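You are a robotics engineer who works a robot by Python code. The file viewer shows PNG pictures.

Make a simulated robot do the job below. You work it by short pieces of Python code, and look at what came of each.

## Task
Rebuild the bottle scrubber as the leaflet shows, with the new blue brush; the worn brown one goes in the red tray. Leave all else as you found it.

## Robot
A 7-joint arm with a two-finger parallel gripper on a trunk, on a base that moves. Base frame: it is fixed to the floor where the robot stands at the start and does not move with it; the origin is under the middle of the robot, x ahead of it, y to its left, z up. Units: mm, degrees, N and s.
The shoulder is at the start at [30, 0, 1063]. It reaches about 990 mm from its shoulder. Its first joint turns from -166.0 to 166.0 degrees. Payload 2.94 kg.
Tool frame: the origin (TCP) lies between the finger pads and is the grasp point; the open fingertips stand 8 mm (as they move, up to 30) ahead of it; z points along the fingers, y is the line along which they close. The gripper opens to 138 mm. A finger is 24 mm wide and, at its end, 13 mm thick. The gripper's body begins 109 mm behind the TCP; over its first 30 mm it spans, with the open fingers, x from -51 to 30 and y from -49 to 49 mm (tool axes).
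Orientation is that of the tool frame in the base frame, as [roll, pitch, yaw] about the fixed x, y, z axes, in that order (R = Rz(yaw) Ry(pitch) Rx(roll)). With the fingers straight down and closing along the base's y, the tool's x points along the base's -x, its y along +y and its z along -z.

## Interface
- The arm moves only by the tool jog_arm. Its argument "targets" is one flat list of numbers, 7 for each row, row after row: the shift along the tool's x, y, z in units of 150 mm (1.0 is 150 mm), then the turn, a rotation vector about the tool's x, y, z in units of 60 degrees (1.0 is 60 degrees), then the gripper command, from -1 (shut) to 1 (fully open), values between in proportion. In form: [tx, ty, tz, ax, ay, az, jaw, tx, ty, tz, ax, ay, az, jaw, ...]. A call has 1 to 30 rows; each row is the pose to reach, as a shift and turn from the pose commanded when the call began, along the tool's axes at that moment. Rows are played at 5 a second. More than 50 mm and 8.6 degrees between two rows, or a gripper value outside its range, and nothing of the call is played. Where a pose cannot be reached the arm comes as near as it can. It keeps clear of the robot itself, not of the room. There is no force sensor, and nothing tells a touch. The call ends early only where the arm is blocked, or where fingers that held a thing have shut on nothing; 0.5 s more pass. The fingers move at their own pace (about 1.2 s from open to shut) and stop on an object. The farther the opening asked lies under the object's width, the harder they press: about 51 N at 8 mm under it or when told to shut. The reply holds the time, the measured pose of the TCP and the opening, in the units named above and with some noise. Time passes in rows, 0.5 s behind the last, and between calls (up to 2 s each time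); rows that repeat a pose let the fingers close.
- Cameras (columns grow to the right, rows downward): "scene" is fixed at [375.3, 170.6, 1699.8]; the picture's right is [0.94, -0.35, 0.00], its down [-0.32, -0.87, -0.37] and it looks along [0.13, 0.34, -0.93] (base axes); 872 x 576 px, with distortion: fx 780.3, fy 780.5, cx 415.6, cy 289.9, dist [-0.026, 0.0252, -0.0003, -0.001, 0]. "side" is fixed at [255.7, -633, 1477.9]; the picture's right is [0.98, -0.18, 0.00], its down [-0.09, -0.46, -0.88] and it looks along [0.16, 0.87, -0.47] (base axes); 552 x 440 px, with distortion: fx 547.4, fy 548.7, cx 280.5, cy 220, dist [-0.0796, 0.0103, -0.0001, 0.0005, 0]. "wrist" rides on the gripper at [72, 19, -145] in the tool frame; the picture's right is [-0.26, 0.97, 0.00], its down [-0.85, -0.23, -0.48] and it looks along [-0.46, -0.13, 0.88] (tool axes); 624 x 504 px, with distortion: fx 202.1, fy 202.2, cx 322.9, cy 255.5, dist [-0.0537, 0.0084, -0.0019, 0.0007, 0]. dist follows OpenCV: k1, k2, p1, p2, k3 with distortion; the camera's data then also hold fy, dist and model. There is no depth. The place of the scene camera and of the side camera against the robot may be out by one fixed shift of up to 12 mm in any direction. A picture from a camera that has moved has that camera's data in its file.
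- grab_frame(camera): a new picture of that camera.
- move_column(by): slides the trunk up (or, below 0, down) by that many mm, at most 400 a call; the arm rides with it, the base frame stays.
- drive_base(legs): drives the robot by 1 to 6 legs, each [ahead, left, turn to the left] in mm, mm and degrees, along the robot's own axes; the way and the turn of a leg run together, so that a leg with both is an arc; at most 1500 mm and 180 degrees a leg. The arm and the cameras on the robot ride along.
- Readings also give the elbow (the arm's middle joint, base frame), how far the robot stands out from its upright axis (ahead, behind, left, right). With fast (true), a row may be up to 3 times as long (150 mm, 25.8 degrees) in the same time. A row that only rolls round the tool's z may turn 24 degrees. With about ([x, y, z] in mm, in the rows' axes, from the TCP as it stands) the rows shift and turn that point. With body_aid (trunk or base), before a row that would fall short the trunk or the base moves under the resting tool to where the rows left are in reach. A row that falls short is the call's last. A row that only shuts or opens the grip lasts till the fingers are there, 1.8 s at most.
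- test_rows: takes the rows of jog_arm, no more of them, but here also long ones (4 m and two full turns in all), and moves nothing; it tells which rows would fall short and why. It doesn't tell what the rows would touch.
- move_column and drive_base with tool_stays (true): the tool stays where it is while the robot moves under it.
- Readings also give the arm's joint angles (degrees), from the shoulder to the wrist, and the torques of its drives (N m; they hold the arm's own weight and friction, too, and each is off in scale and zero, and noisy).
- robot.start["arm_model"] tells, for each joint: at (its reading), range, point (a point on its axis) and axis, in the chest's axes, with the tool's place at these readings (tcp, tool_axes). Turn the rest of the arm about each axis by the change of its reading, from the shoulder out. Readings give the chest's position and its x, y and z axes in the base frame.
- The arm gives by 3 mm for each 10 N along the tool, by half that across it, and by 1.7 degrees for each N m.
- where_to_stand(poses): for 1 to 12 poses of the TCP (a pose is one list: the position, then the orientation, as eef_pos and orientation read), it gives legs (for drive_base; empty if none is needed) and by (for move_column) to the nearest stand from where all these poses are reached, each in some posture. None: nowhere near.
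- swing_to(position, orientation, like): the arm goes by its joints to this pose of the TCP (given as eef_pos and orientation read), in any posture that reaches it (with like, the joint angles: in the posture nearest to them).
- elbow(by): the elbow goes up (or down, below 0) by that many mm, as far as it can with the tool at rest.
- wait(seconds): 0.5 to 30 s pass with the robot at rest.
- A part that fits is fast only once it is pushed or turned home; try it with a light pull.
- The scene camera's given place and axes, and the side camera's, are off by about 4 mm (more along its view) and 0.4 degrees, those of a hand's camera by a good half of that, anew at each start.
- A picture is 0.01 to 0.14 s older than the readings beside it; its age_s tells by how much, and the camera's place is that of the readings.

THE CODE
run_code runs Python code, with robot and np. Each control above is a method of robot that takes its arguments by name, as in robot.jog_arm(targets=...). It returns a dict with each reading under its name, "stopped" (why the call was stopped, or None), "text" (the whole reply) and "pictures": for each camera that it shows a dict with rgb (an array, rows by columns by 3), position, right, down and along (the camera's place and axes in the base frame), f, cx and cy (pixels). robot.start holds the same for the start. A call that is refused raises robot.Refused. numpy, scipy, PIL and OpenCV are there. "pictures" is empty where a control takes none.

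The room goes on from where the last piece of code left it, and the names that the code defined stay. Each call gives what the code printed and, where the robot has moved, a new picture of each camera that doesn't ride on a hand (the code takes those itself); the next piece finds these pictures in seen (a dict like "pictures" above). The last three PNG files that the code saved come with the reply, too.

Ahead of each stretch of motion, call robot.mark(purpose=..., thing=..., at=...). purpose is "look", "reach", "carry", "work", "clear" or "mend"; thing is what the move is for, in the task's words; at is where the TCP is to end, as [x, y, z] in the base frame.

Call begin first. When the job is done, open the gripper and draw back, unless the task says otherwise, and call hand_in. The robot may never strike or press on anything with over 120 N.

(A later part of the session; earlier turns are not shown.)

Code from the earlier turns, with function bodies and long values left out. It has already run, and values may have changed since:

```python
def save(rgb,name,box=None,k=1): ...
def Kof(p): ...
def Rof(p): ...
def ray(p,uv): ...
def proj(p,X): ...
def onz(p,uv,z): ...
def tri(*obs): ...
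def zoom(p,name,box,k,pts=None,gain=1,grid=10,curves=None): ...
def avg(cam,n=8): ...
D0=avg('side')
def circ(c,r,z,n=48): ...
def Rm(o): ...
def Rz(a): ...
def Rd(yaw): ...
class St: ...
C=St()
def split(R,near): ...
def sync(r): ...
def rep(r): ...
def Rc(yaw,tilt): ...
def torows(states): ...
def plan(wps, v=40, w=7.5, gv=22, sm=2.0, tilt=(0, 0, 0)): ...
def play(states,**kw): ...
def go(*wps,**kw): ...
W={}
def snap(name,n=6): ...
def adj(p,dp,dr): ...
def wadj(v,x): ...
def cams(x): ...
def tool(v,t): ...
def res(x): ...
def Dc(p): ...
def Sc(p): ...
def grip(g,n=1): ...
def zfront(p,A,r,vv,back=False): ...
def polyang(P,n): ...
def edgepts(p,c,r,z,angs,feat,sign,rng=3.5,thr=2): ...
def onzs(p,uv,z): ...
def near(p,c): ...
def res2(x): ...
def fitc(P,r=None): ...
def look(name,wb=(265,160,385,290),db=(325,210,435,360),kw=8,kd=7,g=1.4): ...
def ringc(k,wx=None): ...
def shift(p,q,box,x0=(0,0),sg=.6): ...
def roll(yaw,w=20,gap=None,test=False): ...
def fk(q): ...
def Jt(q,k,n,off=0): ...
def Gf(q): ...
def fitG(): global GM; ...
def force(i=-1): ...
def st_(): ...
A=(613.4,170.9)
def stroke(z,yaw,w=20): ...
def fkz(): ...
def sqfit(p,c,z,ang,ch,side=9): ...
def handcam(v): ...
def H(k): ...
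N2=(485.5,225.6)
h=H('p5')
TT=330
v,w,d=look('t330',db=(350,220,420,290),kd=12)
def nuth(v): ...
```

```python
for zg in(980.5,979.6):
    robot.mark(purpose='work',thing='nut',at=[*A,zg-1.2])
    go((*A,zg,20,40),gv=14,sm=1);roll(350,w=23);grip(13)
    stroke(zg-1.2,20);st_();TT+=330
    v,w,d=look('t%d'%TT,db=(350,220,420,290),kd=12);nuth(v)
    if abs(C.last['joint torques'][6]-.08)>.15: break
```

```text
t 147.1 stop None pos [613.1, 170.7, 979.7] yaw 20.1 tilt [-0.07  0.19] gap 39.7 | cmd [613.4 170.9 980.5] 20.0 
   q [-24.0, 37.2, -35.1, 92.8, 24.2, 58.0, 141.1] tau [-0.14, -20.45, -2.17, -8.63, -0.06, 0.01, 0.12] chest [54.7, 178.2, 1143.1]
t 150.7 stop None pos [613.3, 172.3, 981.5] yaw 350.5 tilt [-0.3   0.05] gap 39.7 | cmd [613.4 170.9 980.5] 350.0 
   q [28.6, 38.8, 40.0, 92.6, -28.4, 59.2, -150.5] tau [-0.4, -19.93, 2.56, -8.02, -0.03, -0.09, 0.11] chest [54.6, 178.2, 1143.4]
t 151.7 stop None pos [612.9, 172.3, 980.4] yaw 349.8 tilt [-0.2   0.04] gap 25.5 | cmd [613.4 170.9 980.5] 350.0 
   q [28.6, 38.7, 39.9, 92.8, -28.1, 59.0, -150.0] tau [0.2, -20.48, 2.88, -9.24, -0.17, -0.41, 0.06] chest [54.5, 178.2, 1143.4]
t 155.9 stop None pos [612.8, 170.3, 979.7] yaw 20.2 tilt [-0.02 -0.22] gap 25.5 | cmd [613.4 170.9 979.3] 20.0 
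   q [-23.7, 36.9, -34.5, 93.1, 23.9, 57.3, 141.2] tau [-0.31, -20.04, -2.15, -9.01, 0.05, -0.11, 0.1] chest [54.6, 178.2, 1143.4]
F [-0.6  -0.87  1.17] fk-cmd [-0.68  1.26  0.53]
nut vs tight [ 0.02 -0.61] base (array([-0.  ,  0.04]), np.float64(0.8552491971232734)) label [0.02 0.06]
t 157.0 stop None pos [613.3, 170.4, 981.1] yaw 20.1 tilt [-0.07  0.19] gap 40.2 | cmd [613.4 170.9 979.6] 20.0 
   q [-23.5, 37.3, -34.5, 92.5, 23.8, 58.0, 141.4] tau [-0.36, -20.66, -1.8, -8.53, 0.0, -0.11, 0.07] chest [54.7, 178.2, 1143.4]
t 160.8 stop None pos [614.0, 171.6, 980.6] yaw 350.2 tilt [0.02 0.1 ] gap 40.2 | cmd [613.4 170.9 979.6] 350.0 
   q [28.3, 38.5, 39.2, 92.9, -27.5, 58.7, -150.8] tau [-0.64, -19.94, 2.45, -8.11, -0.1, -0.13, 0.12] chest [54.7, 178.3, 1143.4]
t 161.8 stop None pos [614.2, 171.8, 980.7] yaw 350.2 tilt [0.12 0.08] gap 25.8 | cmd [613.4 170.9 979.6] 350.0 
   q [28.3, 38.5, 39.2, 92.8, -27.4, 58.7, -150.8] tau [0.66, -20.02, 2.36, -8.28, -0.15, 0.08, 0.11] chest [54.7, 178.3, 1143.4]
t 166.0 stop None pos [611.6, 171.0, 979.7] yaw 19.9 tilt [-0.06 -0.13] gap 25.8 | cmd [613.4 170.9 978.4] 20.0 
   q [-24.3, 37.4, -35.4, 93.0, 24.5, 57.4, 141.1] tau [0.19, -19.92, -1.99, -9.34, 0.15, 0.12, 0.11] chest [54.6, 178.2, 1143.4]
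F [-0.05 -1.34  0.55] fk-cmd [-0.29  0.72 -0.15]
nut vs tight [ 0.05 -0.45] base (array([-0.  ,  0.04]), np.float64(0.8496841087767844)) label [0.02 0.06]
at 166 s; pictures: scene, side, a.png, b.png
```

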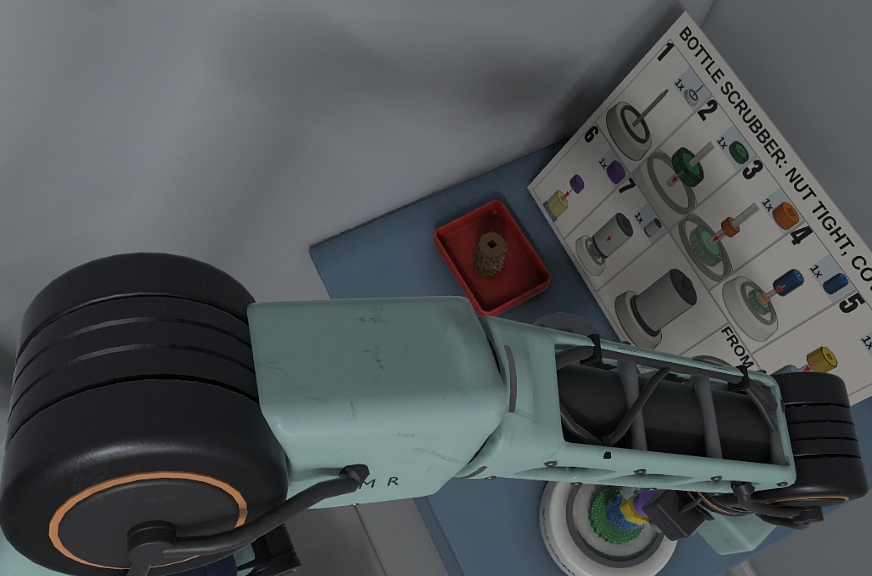

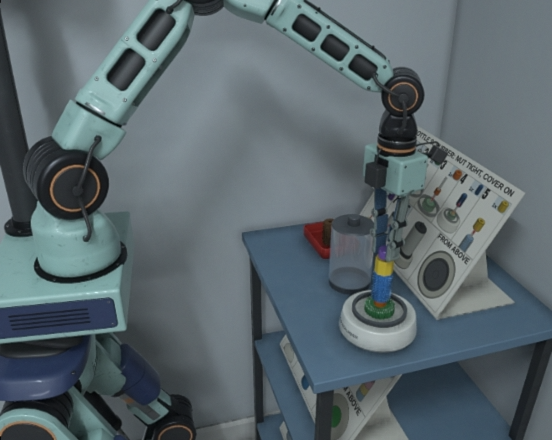

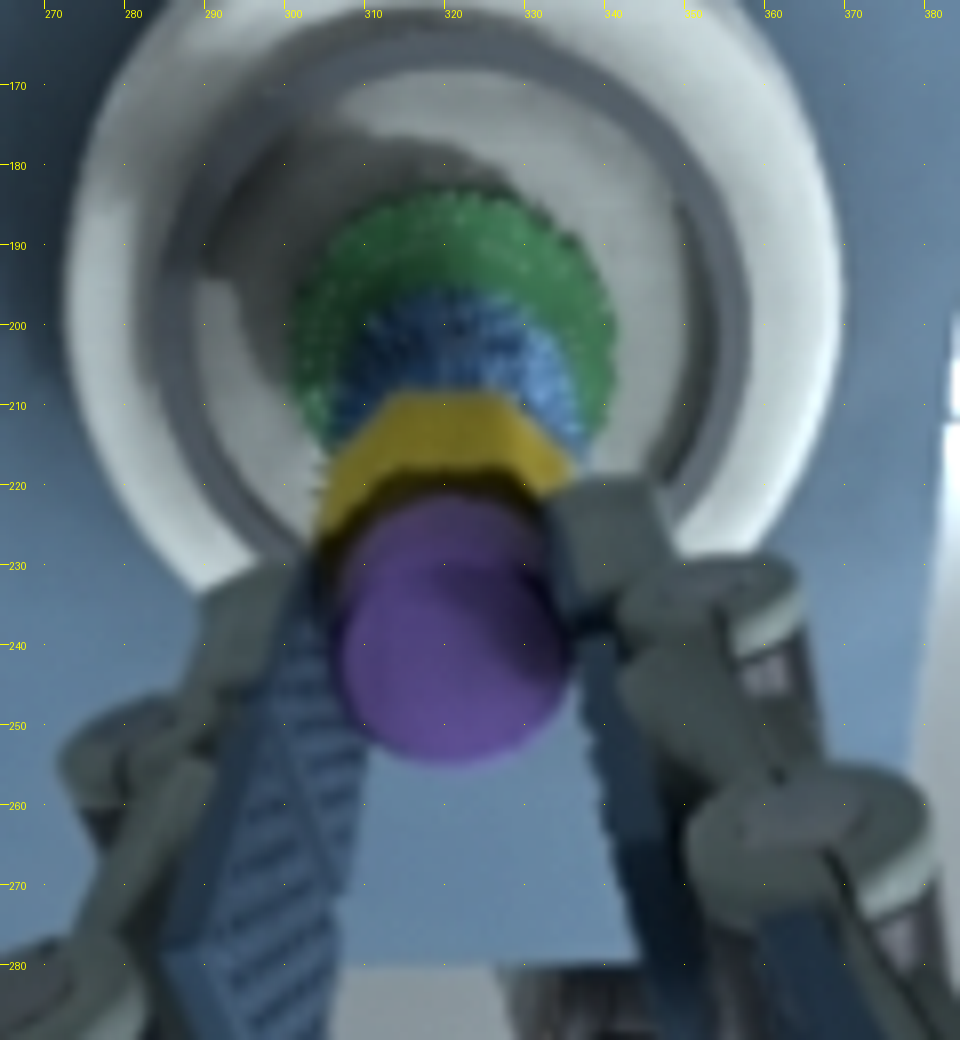

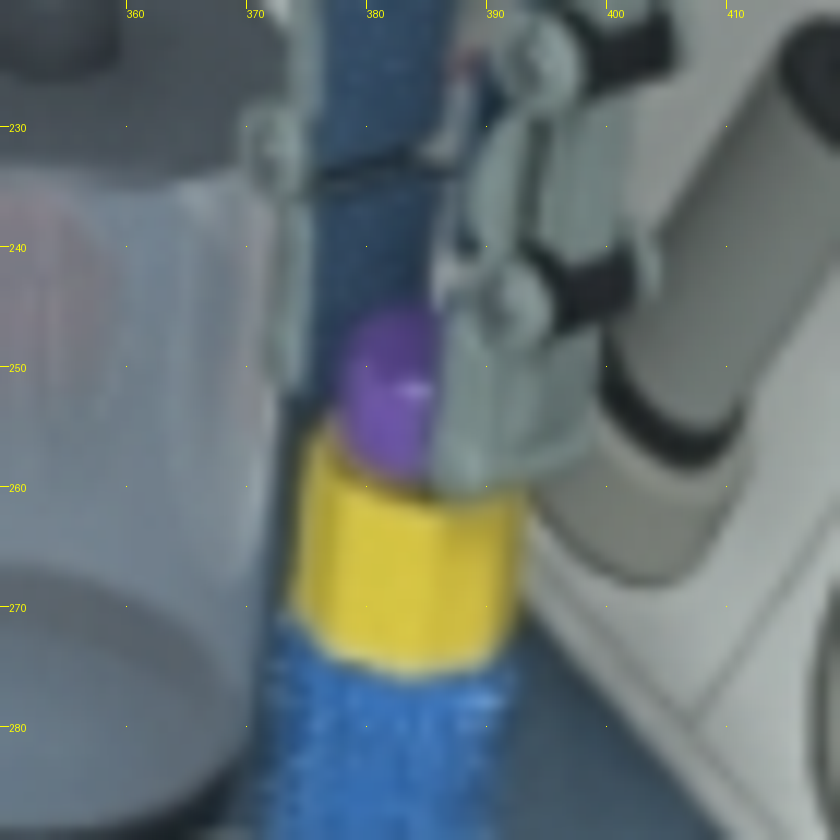

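```python
zg=978.8
robot.mark(purpose='work',thing='nut',at=[*A,zg-1.1])
go((*A,zg,20,40),gv=14,sm=1);roll(350,w=23);grip(13)
stroke(zg-1.1,20);st_();TT+=330
v,w,d=look('t%d'%TT,db=(350,220,420,290),kd=12);nuth(v)
```

```text
t 167.1 stop None pos [611.8, 171.2, 979.8] yaw 20.3 tilt [-0.03  0.09] gap 40.1 | cmd [613.4 170.9 978.8] 20.0 
   q [-24.2, 37.3, -35.3, 93.0, 24.4, 57.4, 140.9] tau [-0.27, -19.98, -2.18, -8.62, -0.08, -0.03, 0.04] chest [54.7, 178.2, 1143.4]
t 170.8 stop None pos [611.6, 170.9, 980.1] yaw 350.2 tilt [-0.18  0.13] gap 39.4 | cmd [613.4 170.9 978.8] 350.0 
   q [27.9, 38.5, 38.7, 92.8, -27.3, 58.7, -151.0] tau [-0.73, -19.86, 2.27, -9.0, -0.06, 0.01, 0.09] chest [54.6, 178.2, 1143.4]
t 171.5 stop None pos [612.0, 171.2, 980.2] yaw 350.2 tilt [-0.18  0.13] gap 25.7 | cmd [613.4 170.9 978.8] 350.0 
   q [27.8, 38.5, 38.6, 92.7, -27.2, 58.7, -151.0] tau [0.78, -20.19, 2.45, -8.54, -0.19, 0.03, 0.1] chest [54.7, 178.3, 1143.3]
t 175.7 stop None pos [611.9, 171.2, 979.3] yaw 19.9 tilt [-0.15 -0.16] gap 25.7 | cmd [613.4 170.9 977.7] 20.0 
   q [-24.6, 37.5, -35.9, 93.1, 24.9, 57.4, 140.9] tau [0.56, -18.3, -1.97, -8.05, -0.02, 0.12, 0.09] chest [54.4, 178.3, 1143.4]
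F [ 0.18 -0.65  3.99] fk-cmd [-0.44  0.3   0.41]
nut vs tight [ 0.08 -0.1 ] base (array([-0.  ,  0.04]), np.float64(0.833572966467818)) label [0.02 0.07]
at 176 s; pictures: scene, side, a.png, b.png
```

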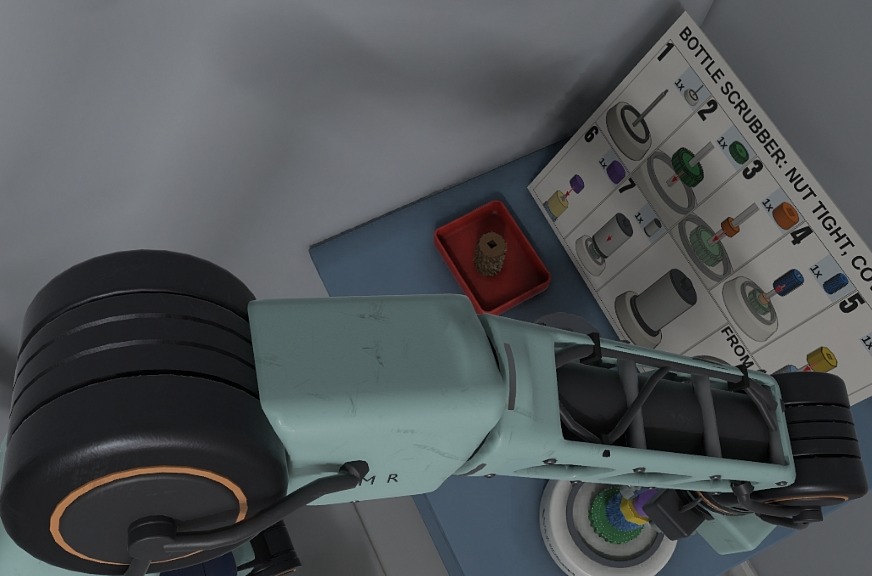

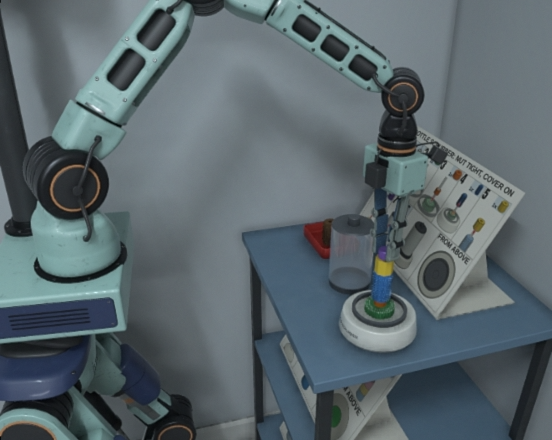

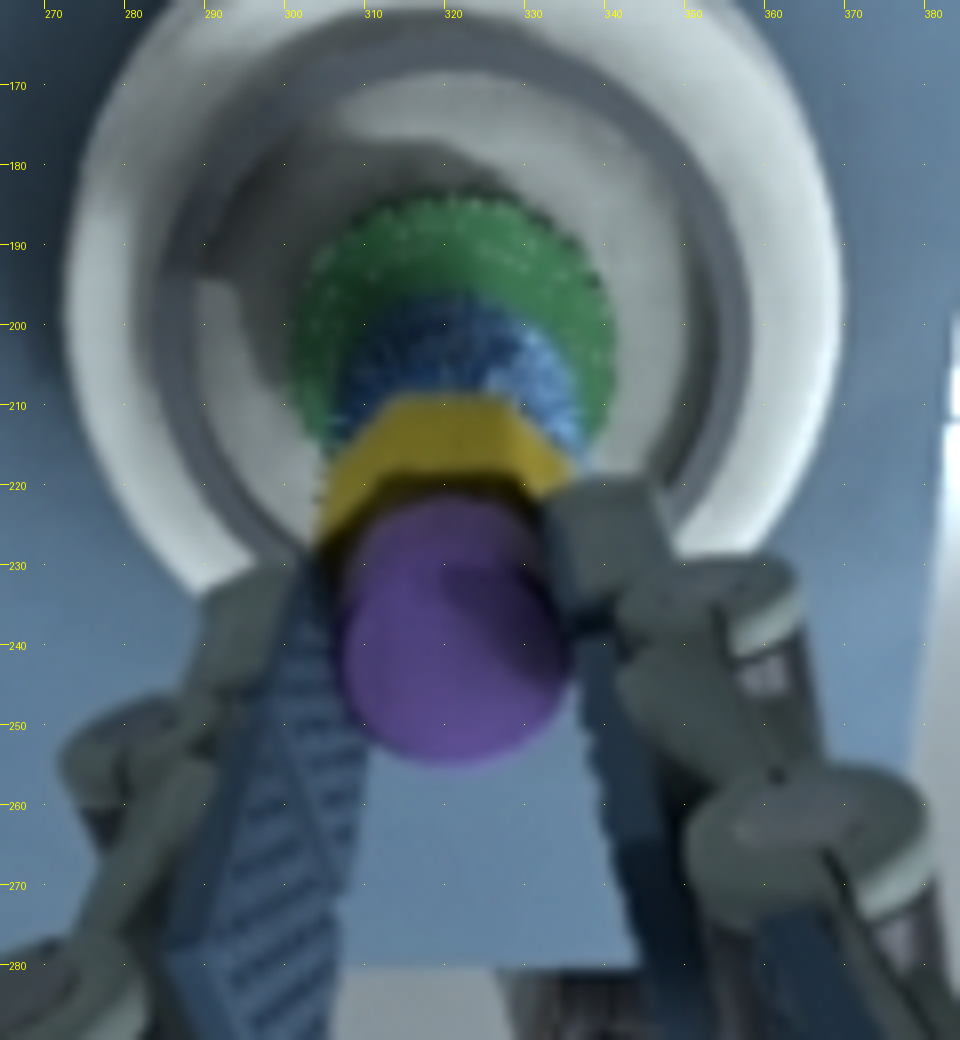

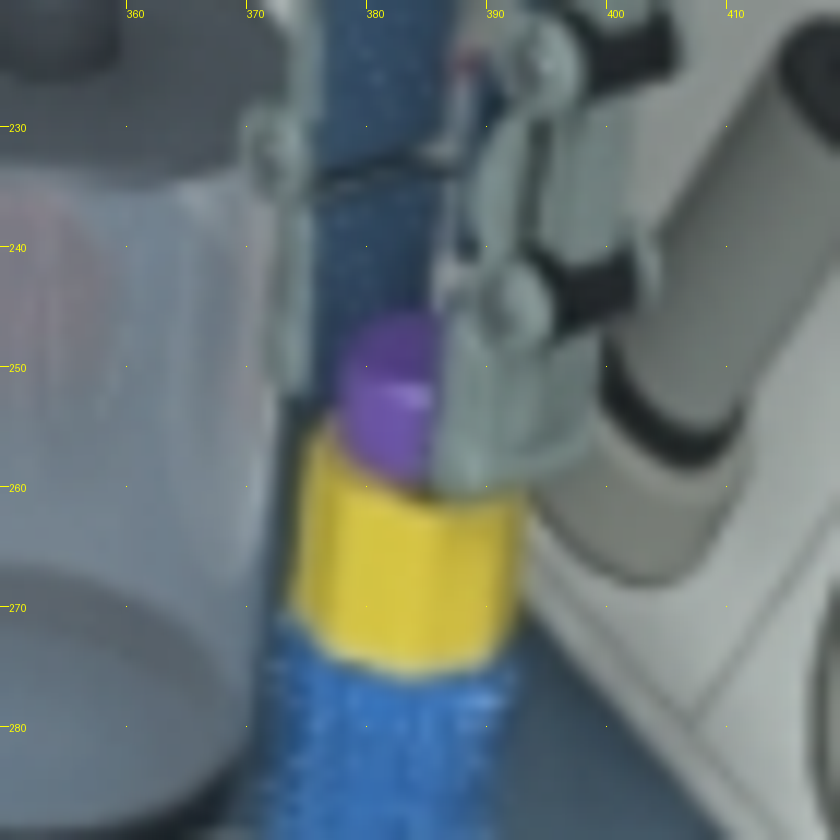

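```python
zg=978
robot.mark(purpose='work',thing='nut',at=[*A,977])
go((*A,zg,20,40),gv=14,sm=1);roll(305,w=23);grip(13)
for dy,z in[(55,977.6),(40,977.3),(25,977),(20,977),(20,977)]:
    go((*A,z,C.yaw-dy,13),w=8,sm=1);TT+=dy
    v=snap('t%d'%TT,3);lb=shift(D0,v['d'],(343,328,361,341));print(TT,'label',lb)
    if abs(C.last['joint torques'][6]-.08)>.12 or np.linalg.norm(lb[0])>.3 or lb[1]>2.5: break
v,w,d=look('t%d'%TT)
```

```text
t 176.8 stop None pos [612.8, 171.0, 978.4] yaw 20.0 tilt [-0.1   0.28] gap 39.8 | cmd [613.4 170.9 978. ] 20.0 
   q [-24.5, 37.8, -35.8, 92.7, 24.8, 57.9, 140.9] tau [0.17, -20.72, -2.22, -8.95, -0.07, -0.02, 0.04] chest [54.7, 178.2, 1143.4]
t 180.0 stop None pos [612.7, 172.7, 978.6] yaw 305.4 tilt [0.02 0.14] gap 39.8 | cmd [613.4 170.9 978. ] 305.0 
   q [21.0, 35.8, 28.4, 92.8, -19.6, 56.6, -111.5] tau [0.01, -20.19, 1.78, -9.21, 0.02, 0.02, 0.12] chest [54.7, 178.2, 1143.4]
t 181.0 stop None pos [612.0, 170.8, 979.3] yaw 305.3 tilt [-0.22 -0.03] gap 25.7 | cmd [613.4 170.9 978. ] 305.0 
   q [21.0, 35.8, 28.3, 92.8, -19.6, 56.5, -111.6] tau [-0.31, -20.33, 2.11, -7.55, -0.02, 0.29, 0.09] chest [54.8, 178.2, 1143.4]
t 182.9 stop None pos [611.9, 170.7, 979.1] yaw 250.1 tilt [ 0.09 -0.03] gap 25.7 | cmd [613.4 170.9 977.6] 250.0 
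   q [12.4, 33.7, 15.9, 92.9, -10.8, 54.9, -63.1] tau [-0.5, -21.15, 1.08, -8.64, -0.02, -0.06, 0.06] chest [54.7, 178.2, 1143.3]
1375 label (array([0.02, 0.07]), np.float64(0.636624266435449))
t 184.4 stop None pos [611.8, 170.8, 978.9] yaw 210.2 tilt [-0.22 -0.01] gap 25.7 | cmd [613.4 170.9 977.3] 210.0 
   q [5.7, 33.0, 6.8, 93.0, -4.8, 54.2, -27.5] tau [-0.04, -20.32, 1.02, -9.7, -0.01, 0.18, 0.12] chest [54.6, 178.2, 1143.4]
1415 label (array([0.02, 0.07]), np.float64(0.7205857309757195))
t 185.6 stop None pos [611.7, 170.8, 978.8] yaw 185.6 tilt [-0.01  0.1 ] gap 25.7 | cmd [613.4 170.9 977. ] 185.0 
   q [1.7, 32.9, 1.3, 92.8, -1.0, 54.4, -5.8] tau [-0.2, -21.3, 0.02, -9.05, 0.1, 0.0, 0.31] chest [54.7, 178.2, 1143.4]
1440 label (array([0.02, 0.06]), np.float64(0.7452188276767778))
at 186 s; pictures: scene, side, a.png, b.png
```

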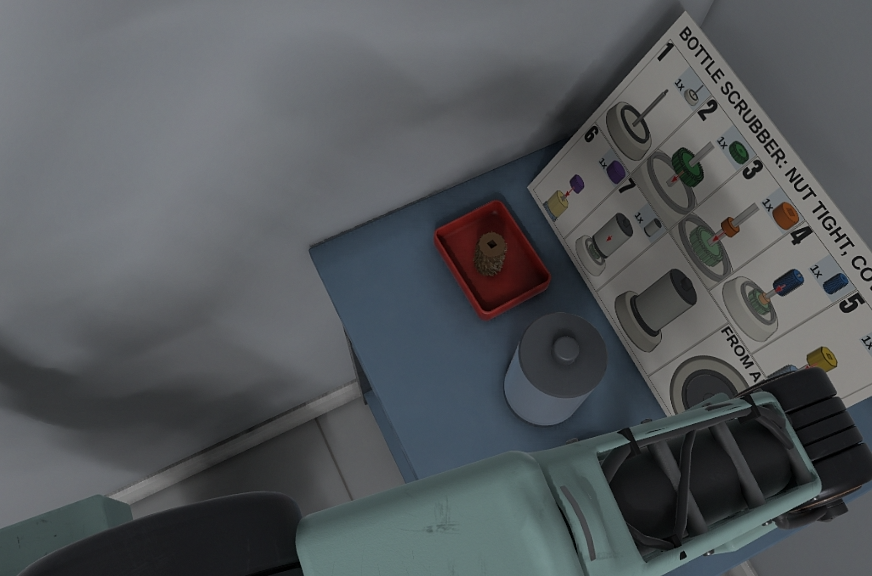

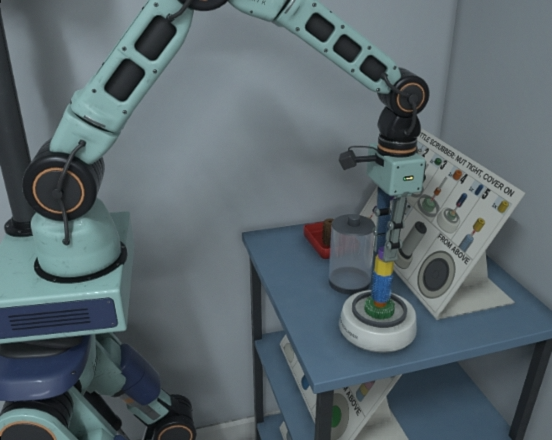

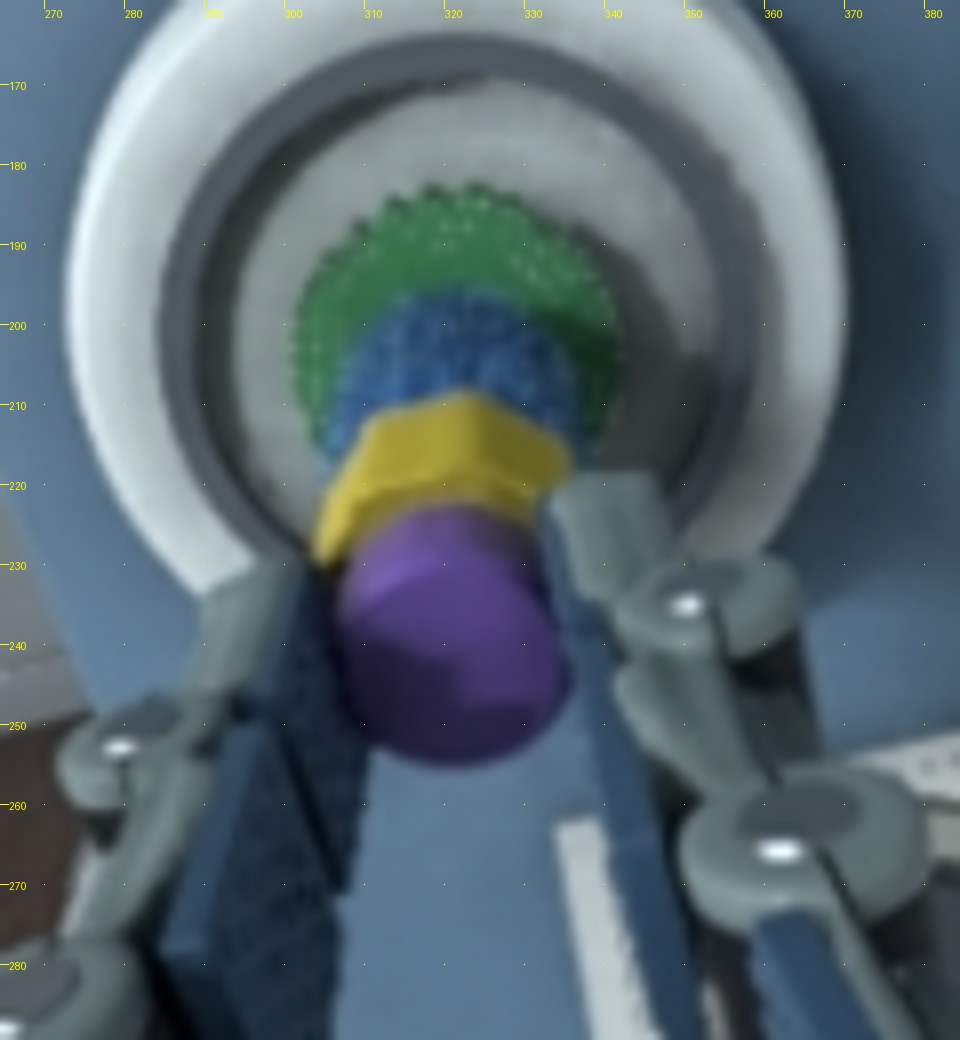

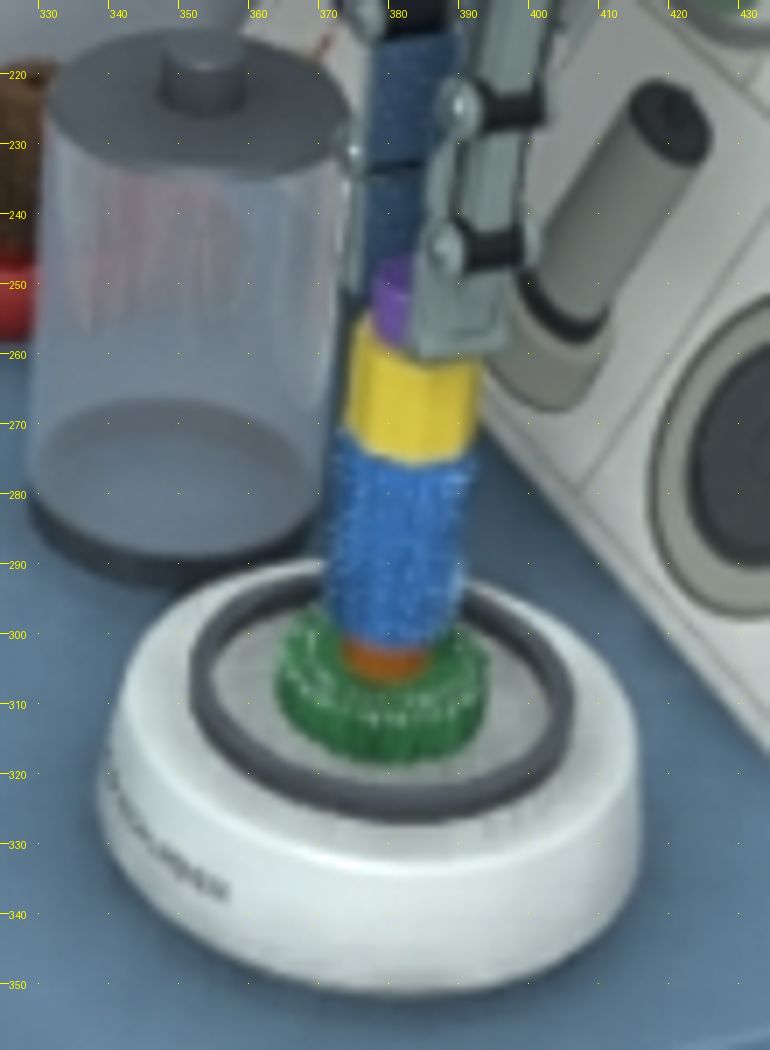

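```python
go((*A,977,C.yaw-16,13),w=5,sm=1);TT+=16
v,w,d=look('t%d'%TT);print(TT,'label',shift(D0,v['d'],(343,328,361,341)));st_()
```

```text
t 186.8 stop None pos [612.9, 171.2, 978.8] yaw 170.2 tilt [-0.  0.] gap 25.7 | cmd [613.4 170.9 977. ] 169.0 
   q [-0.7, 32.9, -2.1, 92.9, 1.4, 54.3, 7.9] tau [-0.34, -20.67, -0.13, -8.59, 0.31, -0.03, 0.56] chest [54.7, 178.2, 1143.3]
1456 label (array([0.01, 0.06]), np.float64(0.6894822403294879))
F [-0.11 -0.95  0.62] fk-cmd [-0.69  0.7   0.4 ]
at 187 s; pictures: scene, side, a.png, b.png
```

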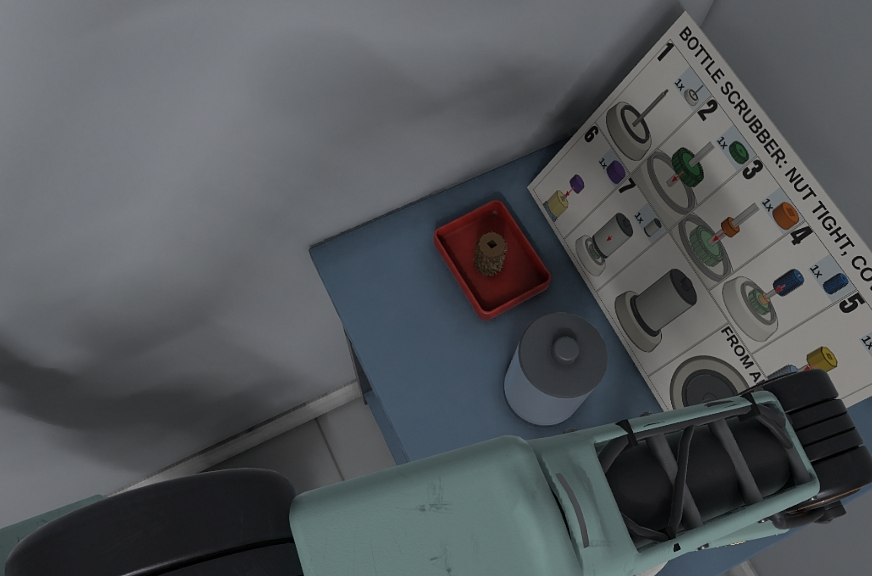

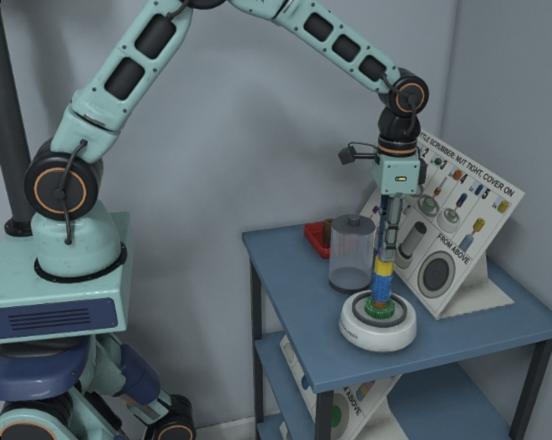

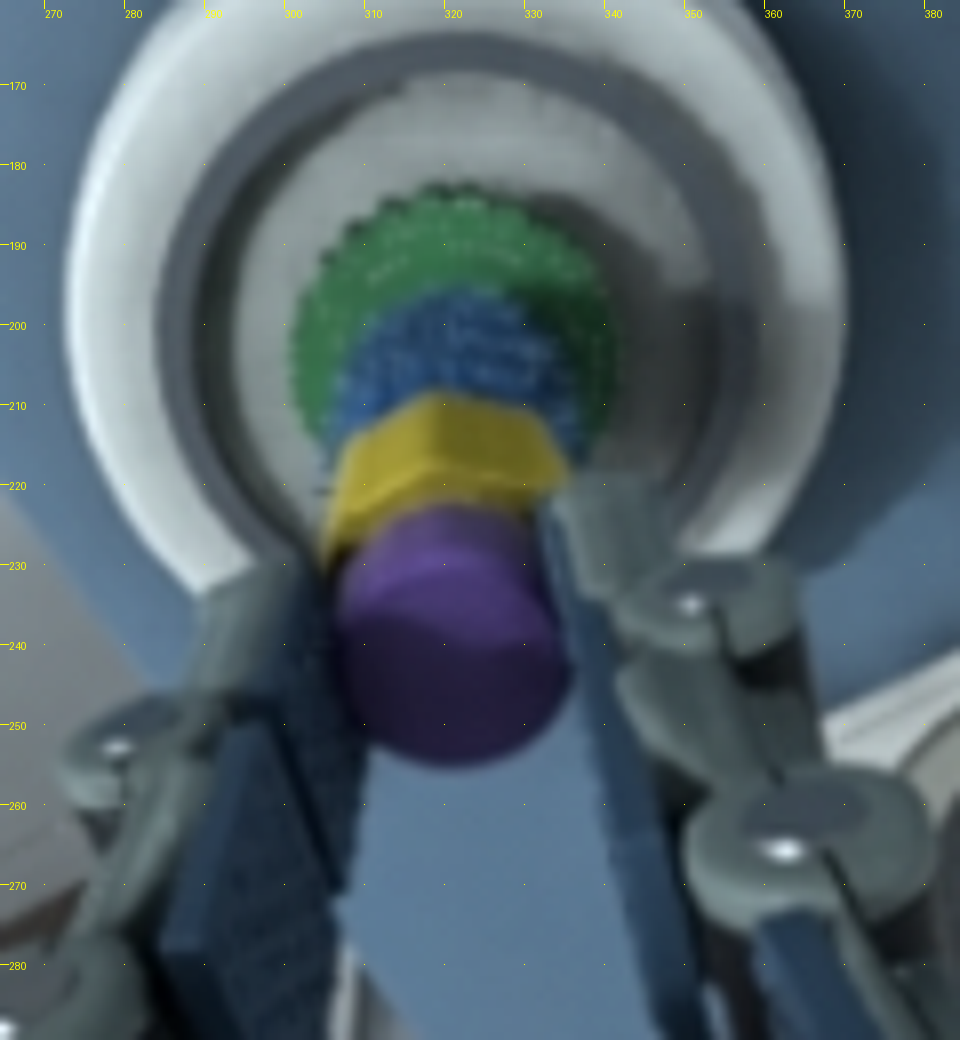

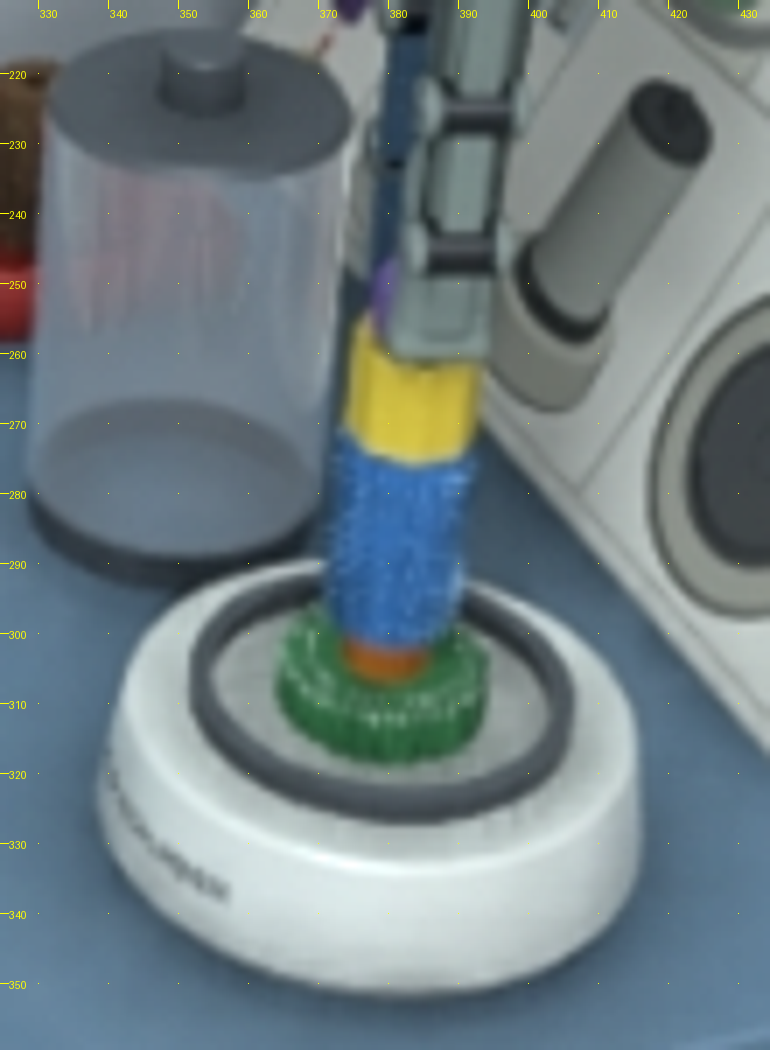

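```python
go((*A,977,C.yaw-9,13),w=4,sm=1);TT+=9
v,w,d=look('t%d'%TT);print(TT,'label',shift(D0,v['d'],(343,328,361,341)));st_()
```

```text
t 187.9 stop None pos [612.9, 171.2, 978.8] yaw 161.1 tilt [0.03 0.09] gap 26.1 | cmd [613.4 170.9 977. ] 160.0 
   q [-2.2, 33.0, -4.1, 92.9, 2.8, 54.3, 16.0] tau [-0.14, -20.75, -0.28, -9.01, 0.21, -0.03, 0.41] chest [54.7, 178.2, 1143.4]
1465 label (array([0.01, 0.06]), np.float64(0.6907539127747797))
F [-0.15 -0.67 -0.03] fk-cmd [-0.7   1.3  -0.13]
at 188 s; pictures: scene, side, a.png, b.png
```

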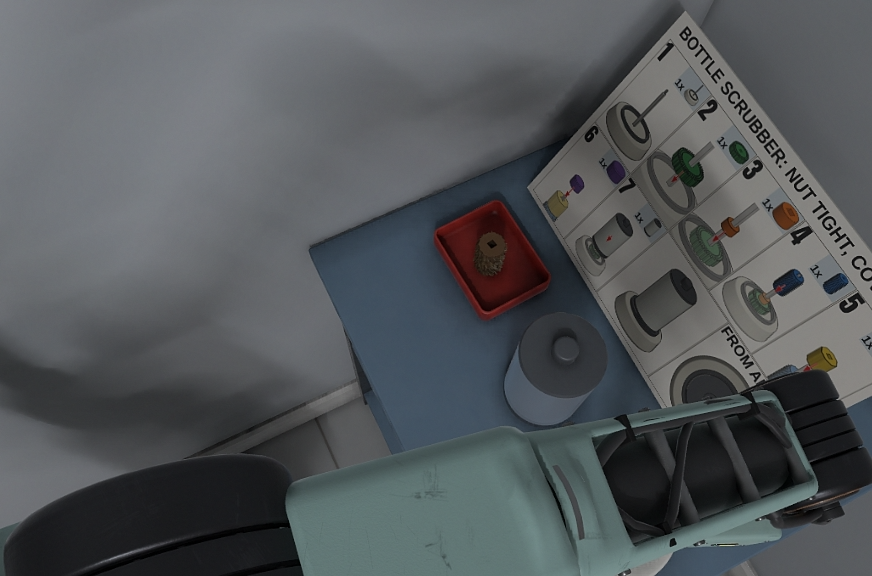

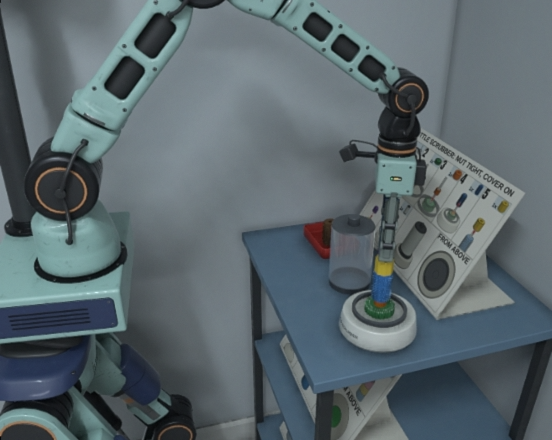

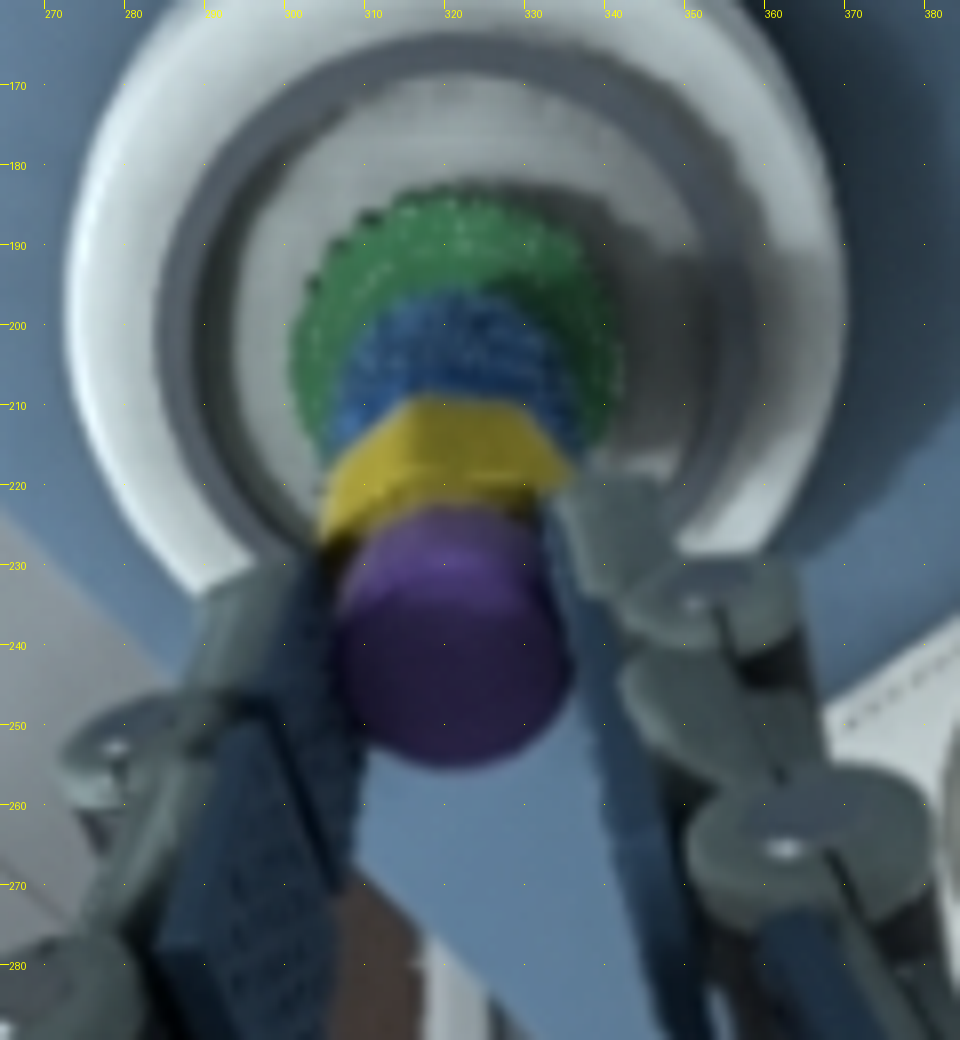

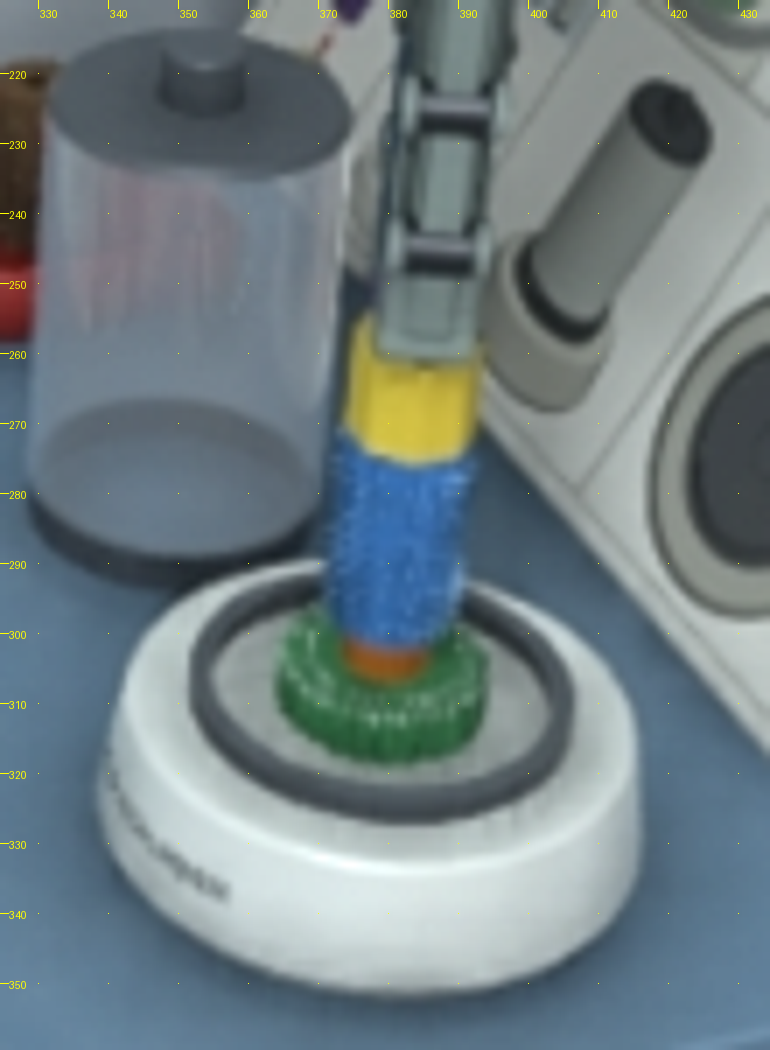

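```python
robot.mark(purpose='clear',thing='nut',at=[*A,1020])
grip(46)
robot.mark(purpose='reach',thing='cover',at=[605,335,960])
go((*A,1020,163,46,20),(605,335,1020,180,46),(605,335,960,180,46,18));st_()
v,w,d=look('c2',wb=(240,140,410,320),kw=6,db=(300,190,435,360),kd=6)
print('lid vs held',shift(W['c1']['w'],v['w'],(280,160,362,215)),'knob',shift(W['c1']['w'],v['w'],(311,222,331,258)))
print('nut vs start: side',shift(W['c1']['d'],v['d'],(376,243,394,260)),'scene',shift(W['c1']['s'],v['s'],(634,484,668,516)))
zoom(v['w'],'c.png',(130,215,245,320),9,gain=1.4)
```

```text
t 188.6 stop None pos [612.8, 171.3, 978.8] yaw 159.9 tilt [0.13 0.06] gap 45.6 | cmd [613.4 170.9 977. ] 160.0 
   q [-2.3, 33.0, -4.4, 92.9, 3.0, 54.3, 16.9] tau [-0.26, -20.87, -0.23, -9.04, -0.07, -0.05, 0.15] chest [54.7, 178.2, 1143.4]
t 191.4 stop None pos [603.5, 334.9, 960.3] yaw 180.1 tilt [-0.   0.2] gap 45.6 | cmd [605. 335. 960.] 180.0 
   q [-15.4, 36.4, 2.0, 90.0, -1.6, 53.8, 17.8] tau [0.07, -22.45, 0.41, -9.25, -0.05, 0.03, 0.04] chest [54.7, 178.2, 1143.4]
F [ 0.06  0.1  -1.54] fk-cmd [-0.7   0.7   0.01]
lid vs held (array([0.18, 0.47]), np.float64(1.9579584806210262)) knob (array([-2.38,  2.69]), np.float64(6.466008512402026))
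nut vs start: side (array([-0.02,  0.04]), np.float64(1.9274461430213705)) scene (array([-0.03,  0.07]), np.float64(1.6199053322614334))
at 191 s; pictures: scene, side, a.png, b.png, c.png
```

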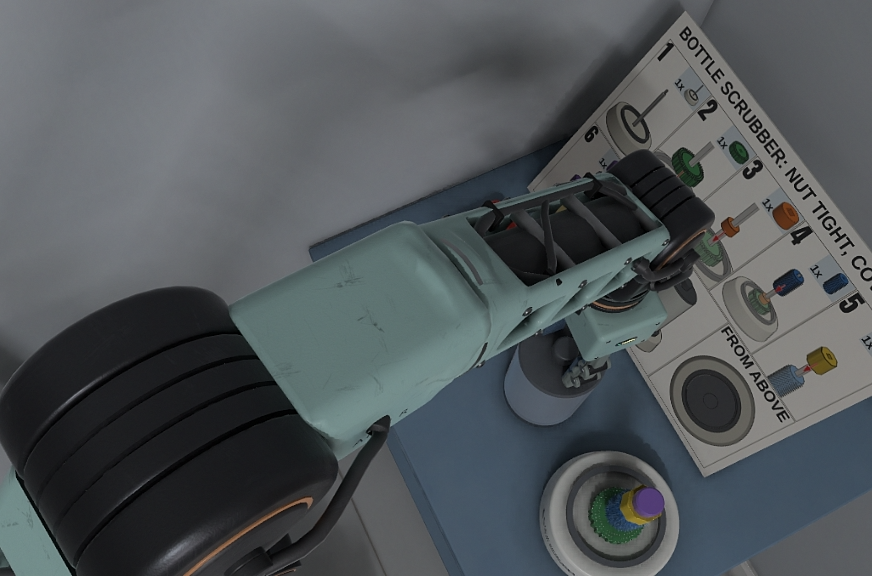

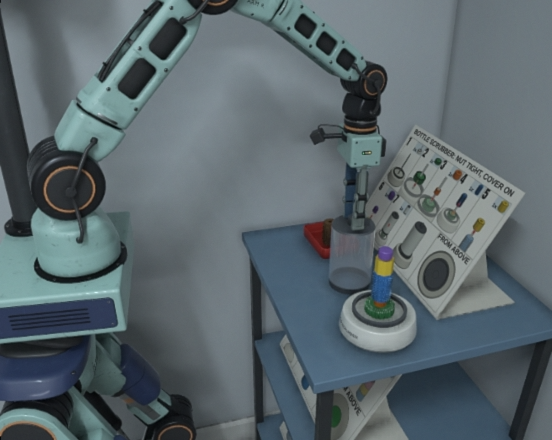

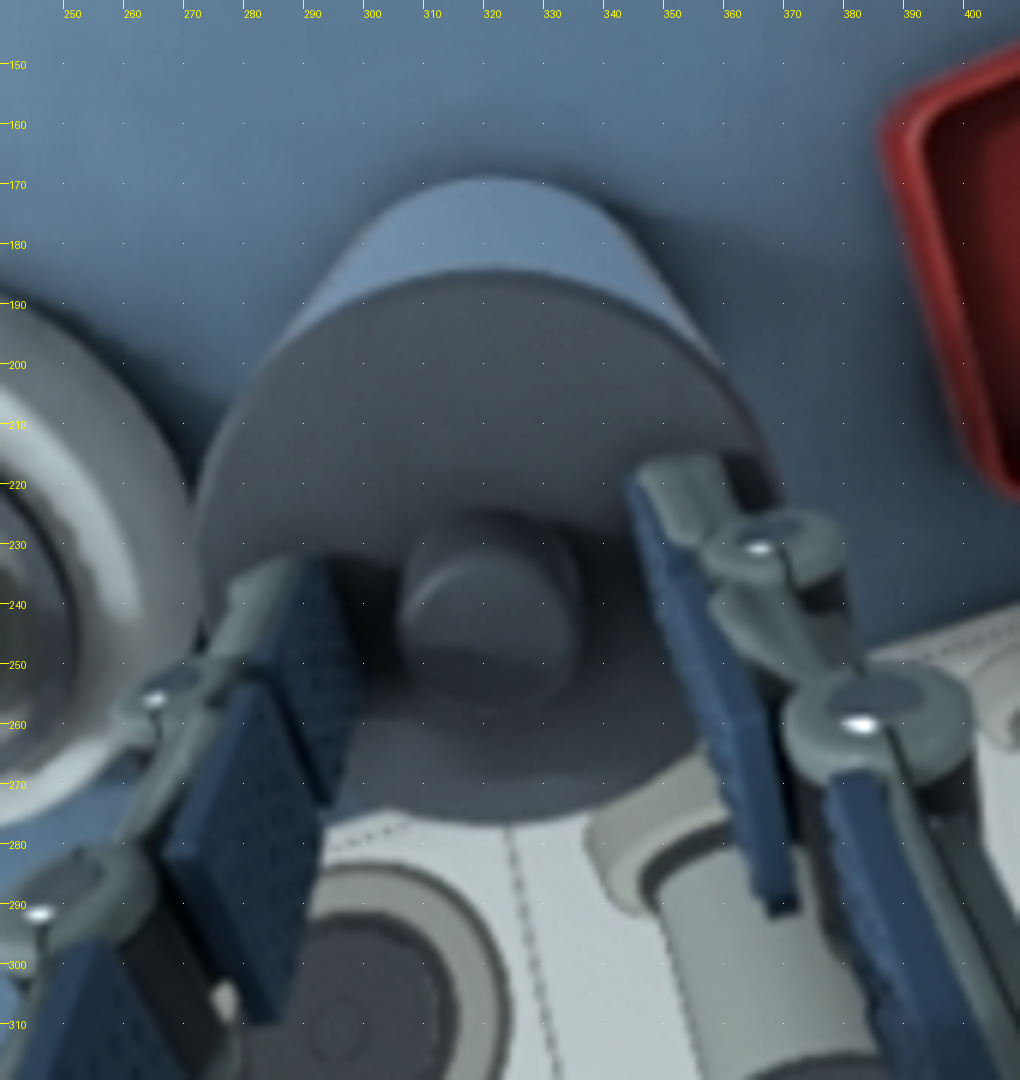

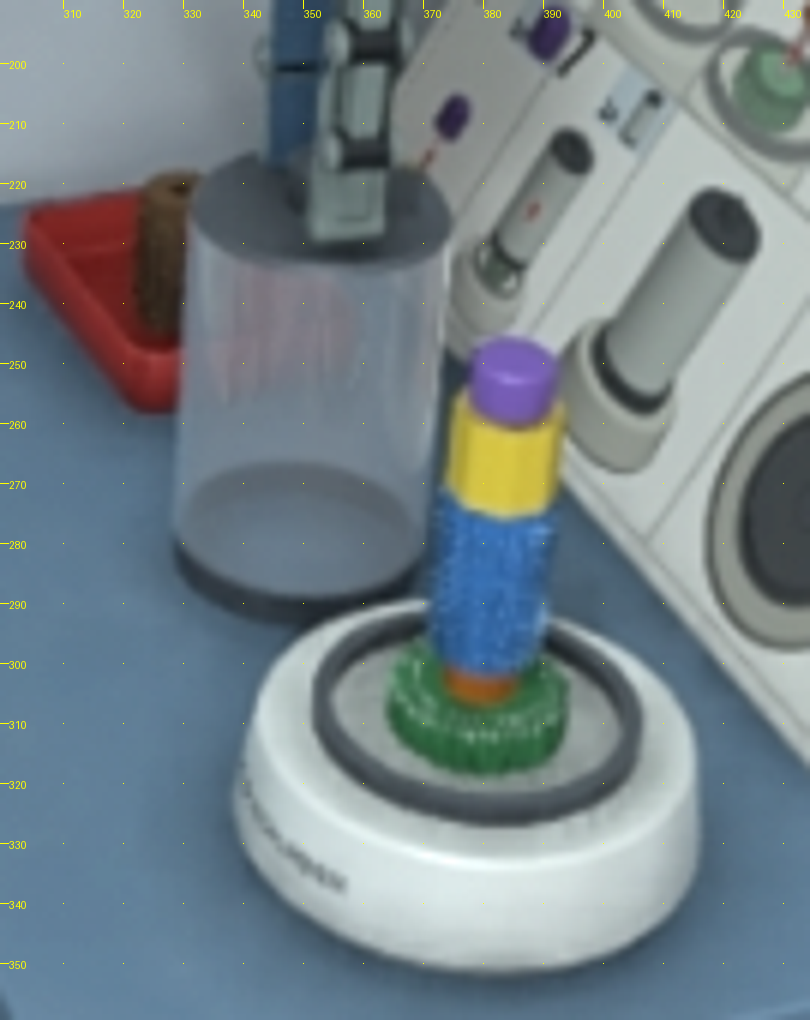

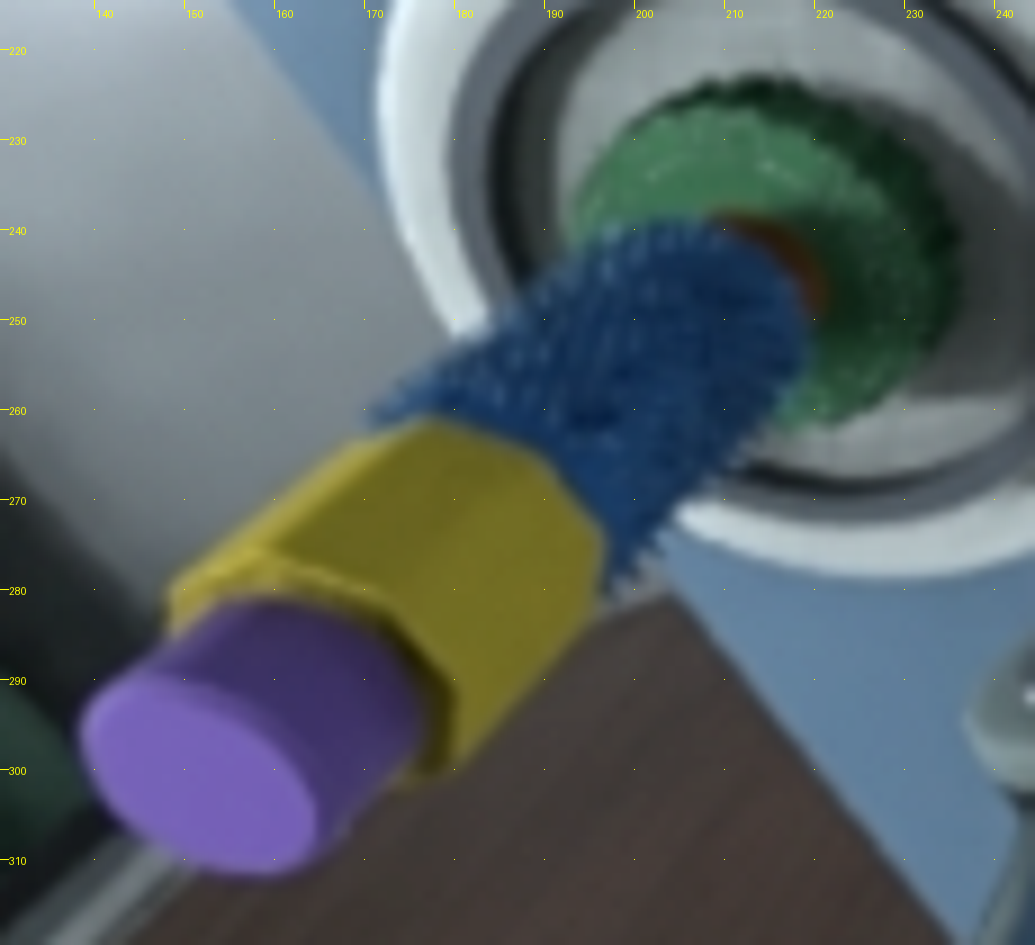

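```python
grip(14)
assert 24<C.last['finger_gap']<28
robot.mark(purpose='carry',thing='cover',at=[613,171.3,1003.5])
go((605,335,990,180,14,20),(605,335,1090,180,14,32),(607,305,1170,180,14,32),(613,171.3,1170,180,14,30),(613,171.3,1140,180,14,15),(613,171.3,1035,180,14,22));st_()
v,w,d=look('c3',wb=(240,140,410,320),kw=6,db=(325,190,435,360),kd=6)
print('lid in hand',shift(W['k4']['w'],v['w'],(295,178,350,200)),'side rim',shift(W['k4']['d'],v['d'],(355,272,370,298)),shift(W['k4']['d'],v['d'],(395,275,410,298)),'side lid',shift(W['k4']['d'],v['d'],(378,215,416,244)),'wrist base',shift(W['k4']['w'],v['w'],(278,140,366,165)))
```

```text
t 192.4 stop None pos [603.6, 334.7, 960.5] yaw 180.1 tilt [-0.   0.2] gap 25.7 | cmd [605. 335. 960.] 180.0 
   q [-15.3, 36.4, 2.0, 90.0, -1.6, 53.8, 17.8] tau [-0.31, -21.8, 0.24, -8.91, -0.03, -0.05, 0.06] chest [54.7, 178.2, 1143.4]
t 197.1 stop None pos [612.8, 171.3, 1036.2] yaw 180.1 tilt [-0.   0.2] gap 25.7 | cmd [ 613.   171.3 1035. ] 180.0 
   q [-0.2, 28.8, -1.4, 89.3, 0.6, 62.1, -1.3] tau [-0.08, -21.54, 0.02, -10.72, -0.06, 0.1, 0.1] chest [54.7, 178.2, 1143.4]
F [ 0.28  0.06 -3.22] fk-cmd [-0.72 -0.22 -0.06]
lid in hand (array([0.14, 0.19]), np.float64(2.442647327271797)) side rim (array([-0.31,  0.22]), np.float64(1.1140964910703595)) (array([-0.24, -0.03]), np.float64(1.3790464467969445)) side lid (array([-0.38,  0.59]), np.float64(1.9976505639658544)) wrist base (array([0.38, 0.23]), np.float64(1.3143620013440895))
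at 197 s; pictures: scene, side, a.png, b.png
```

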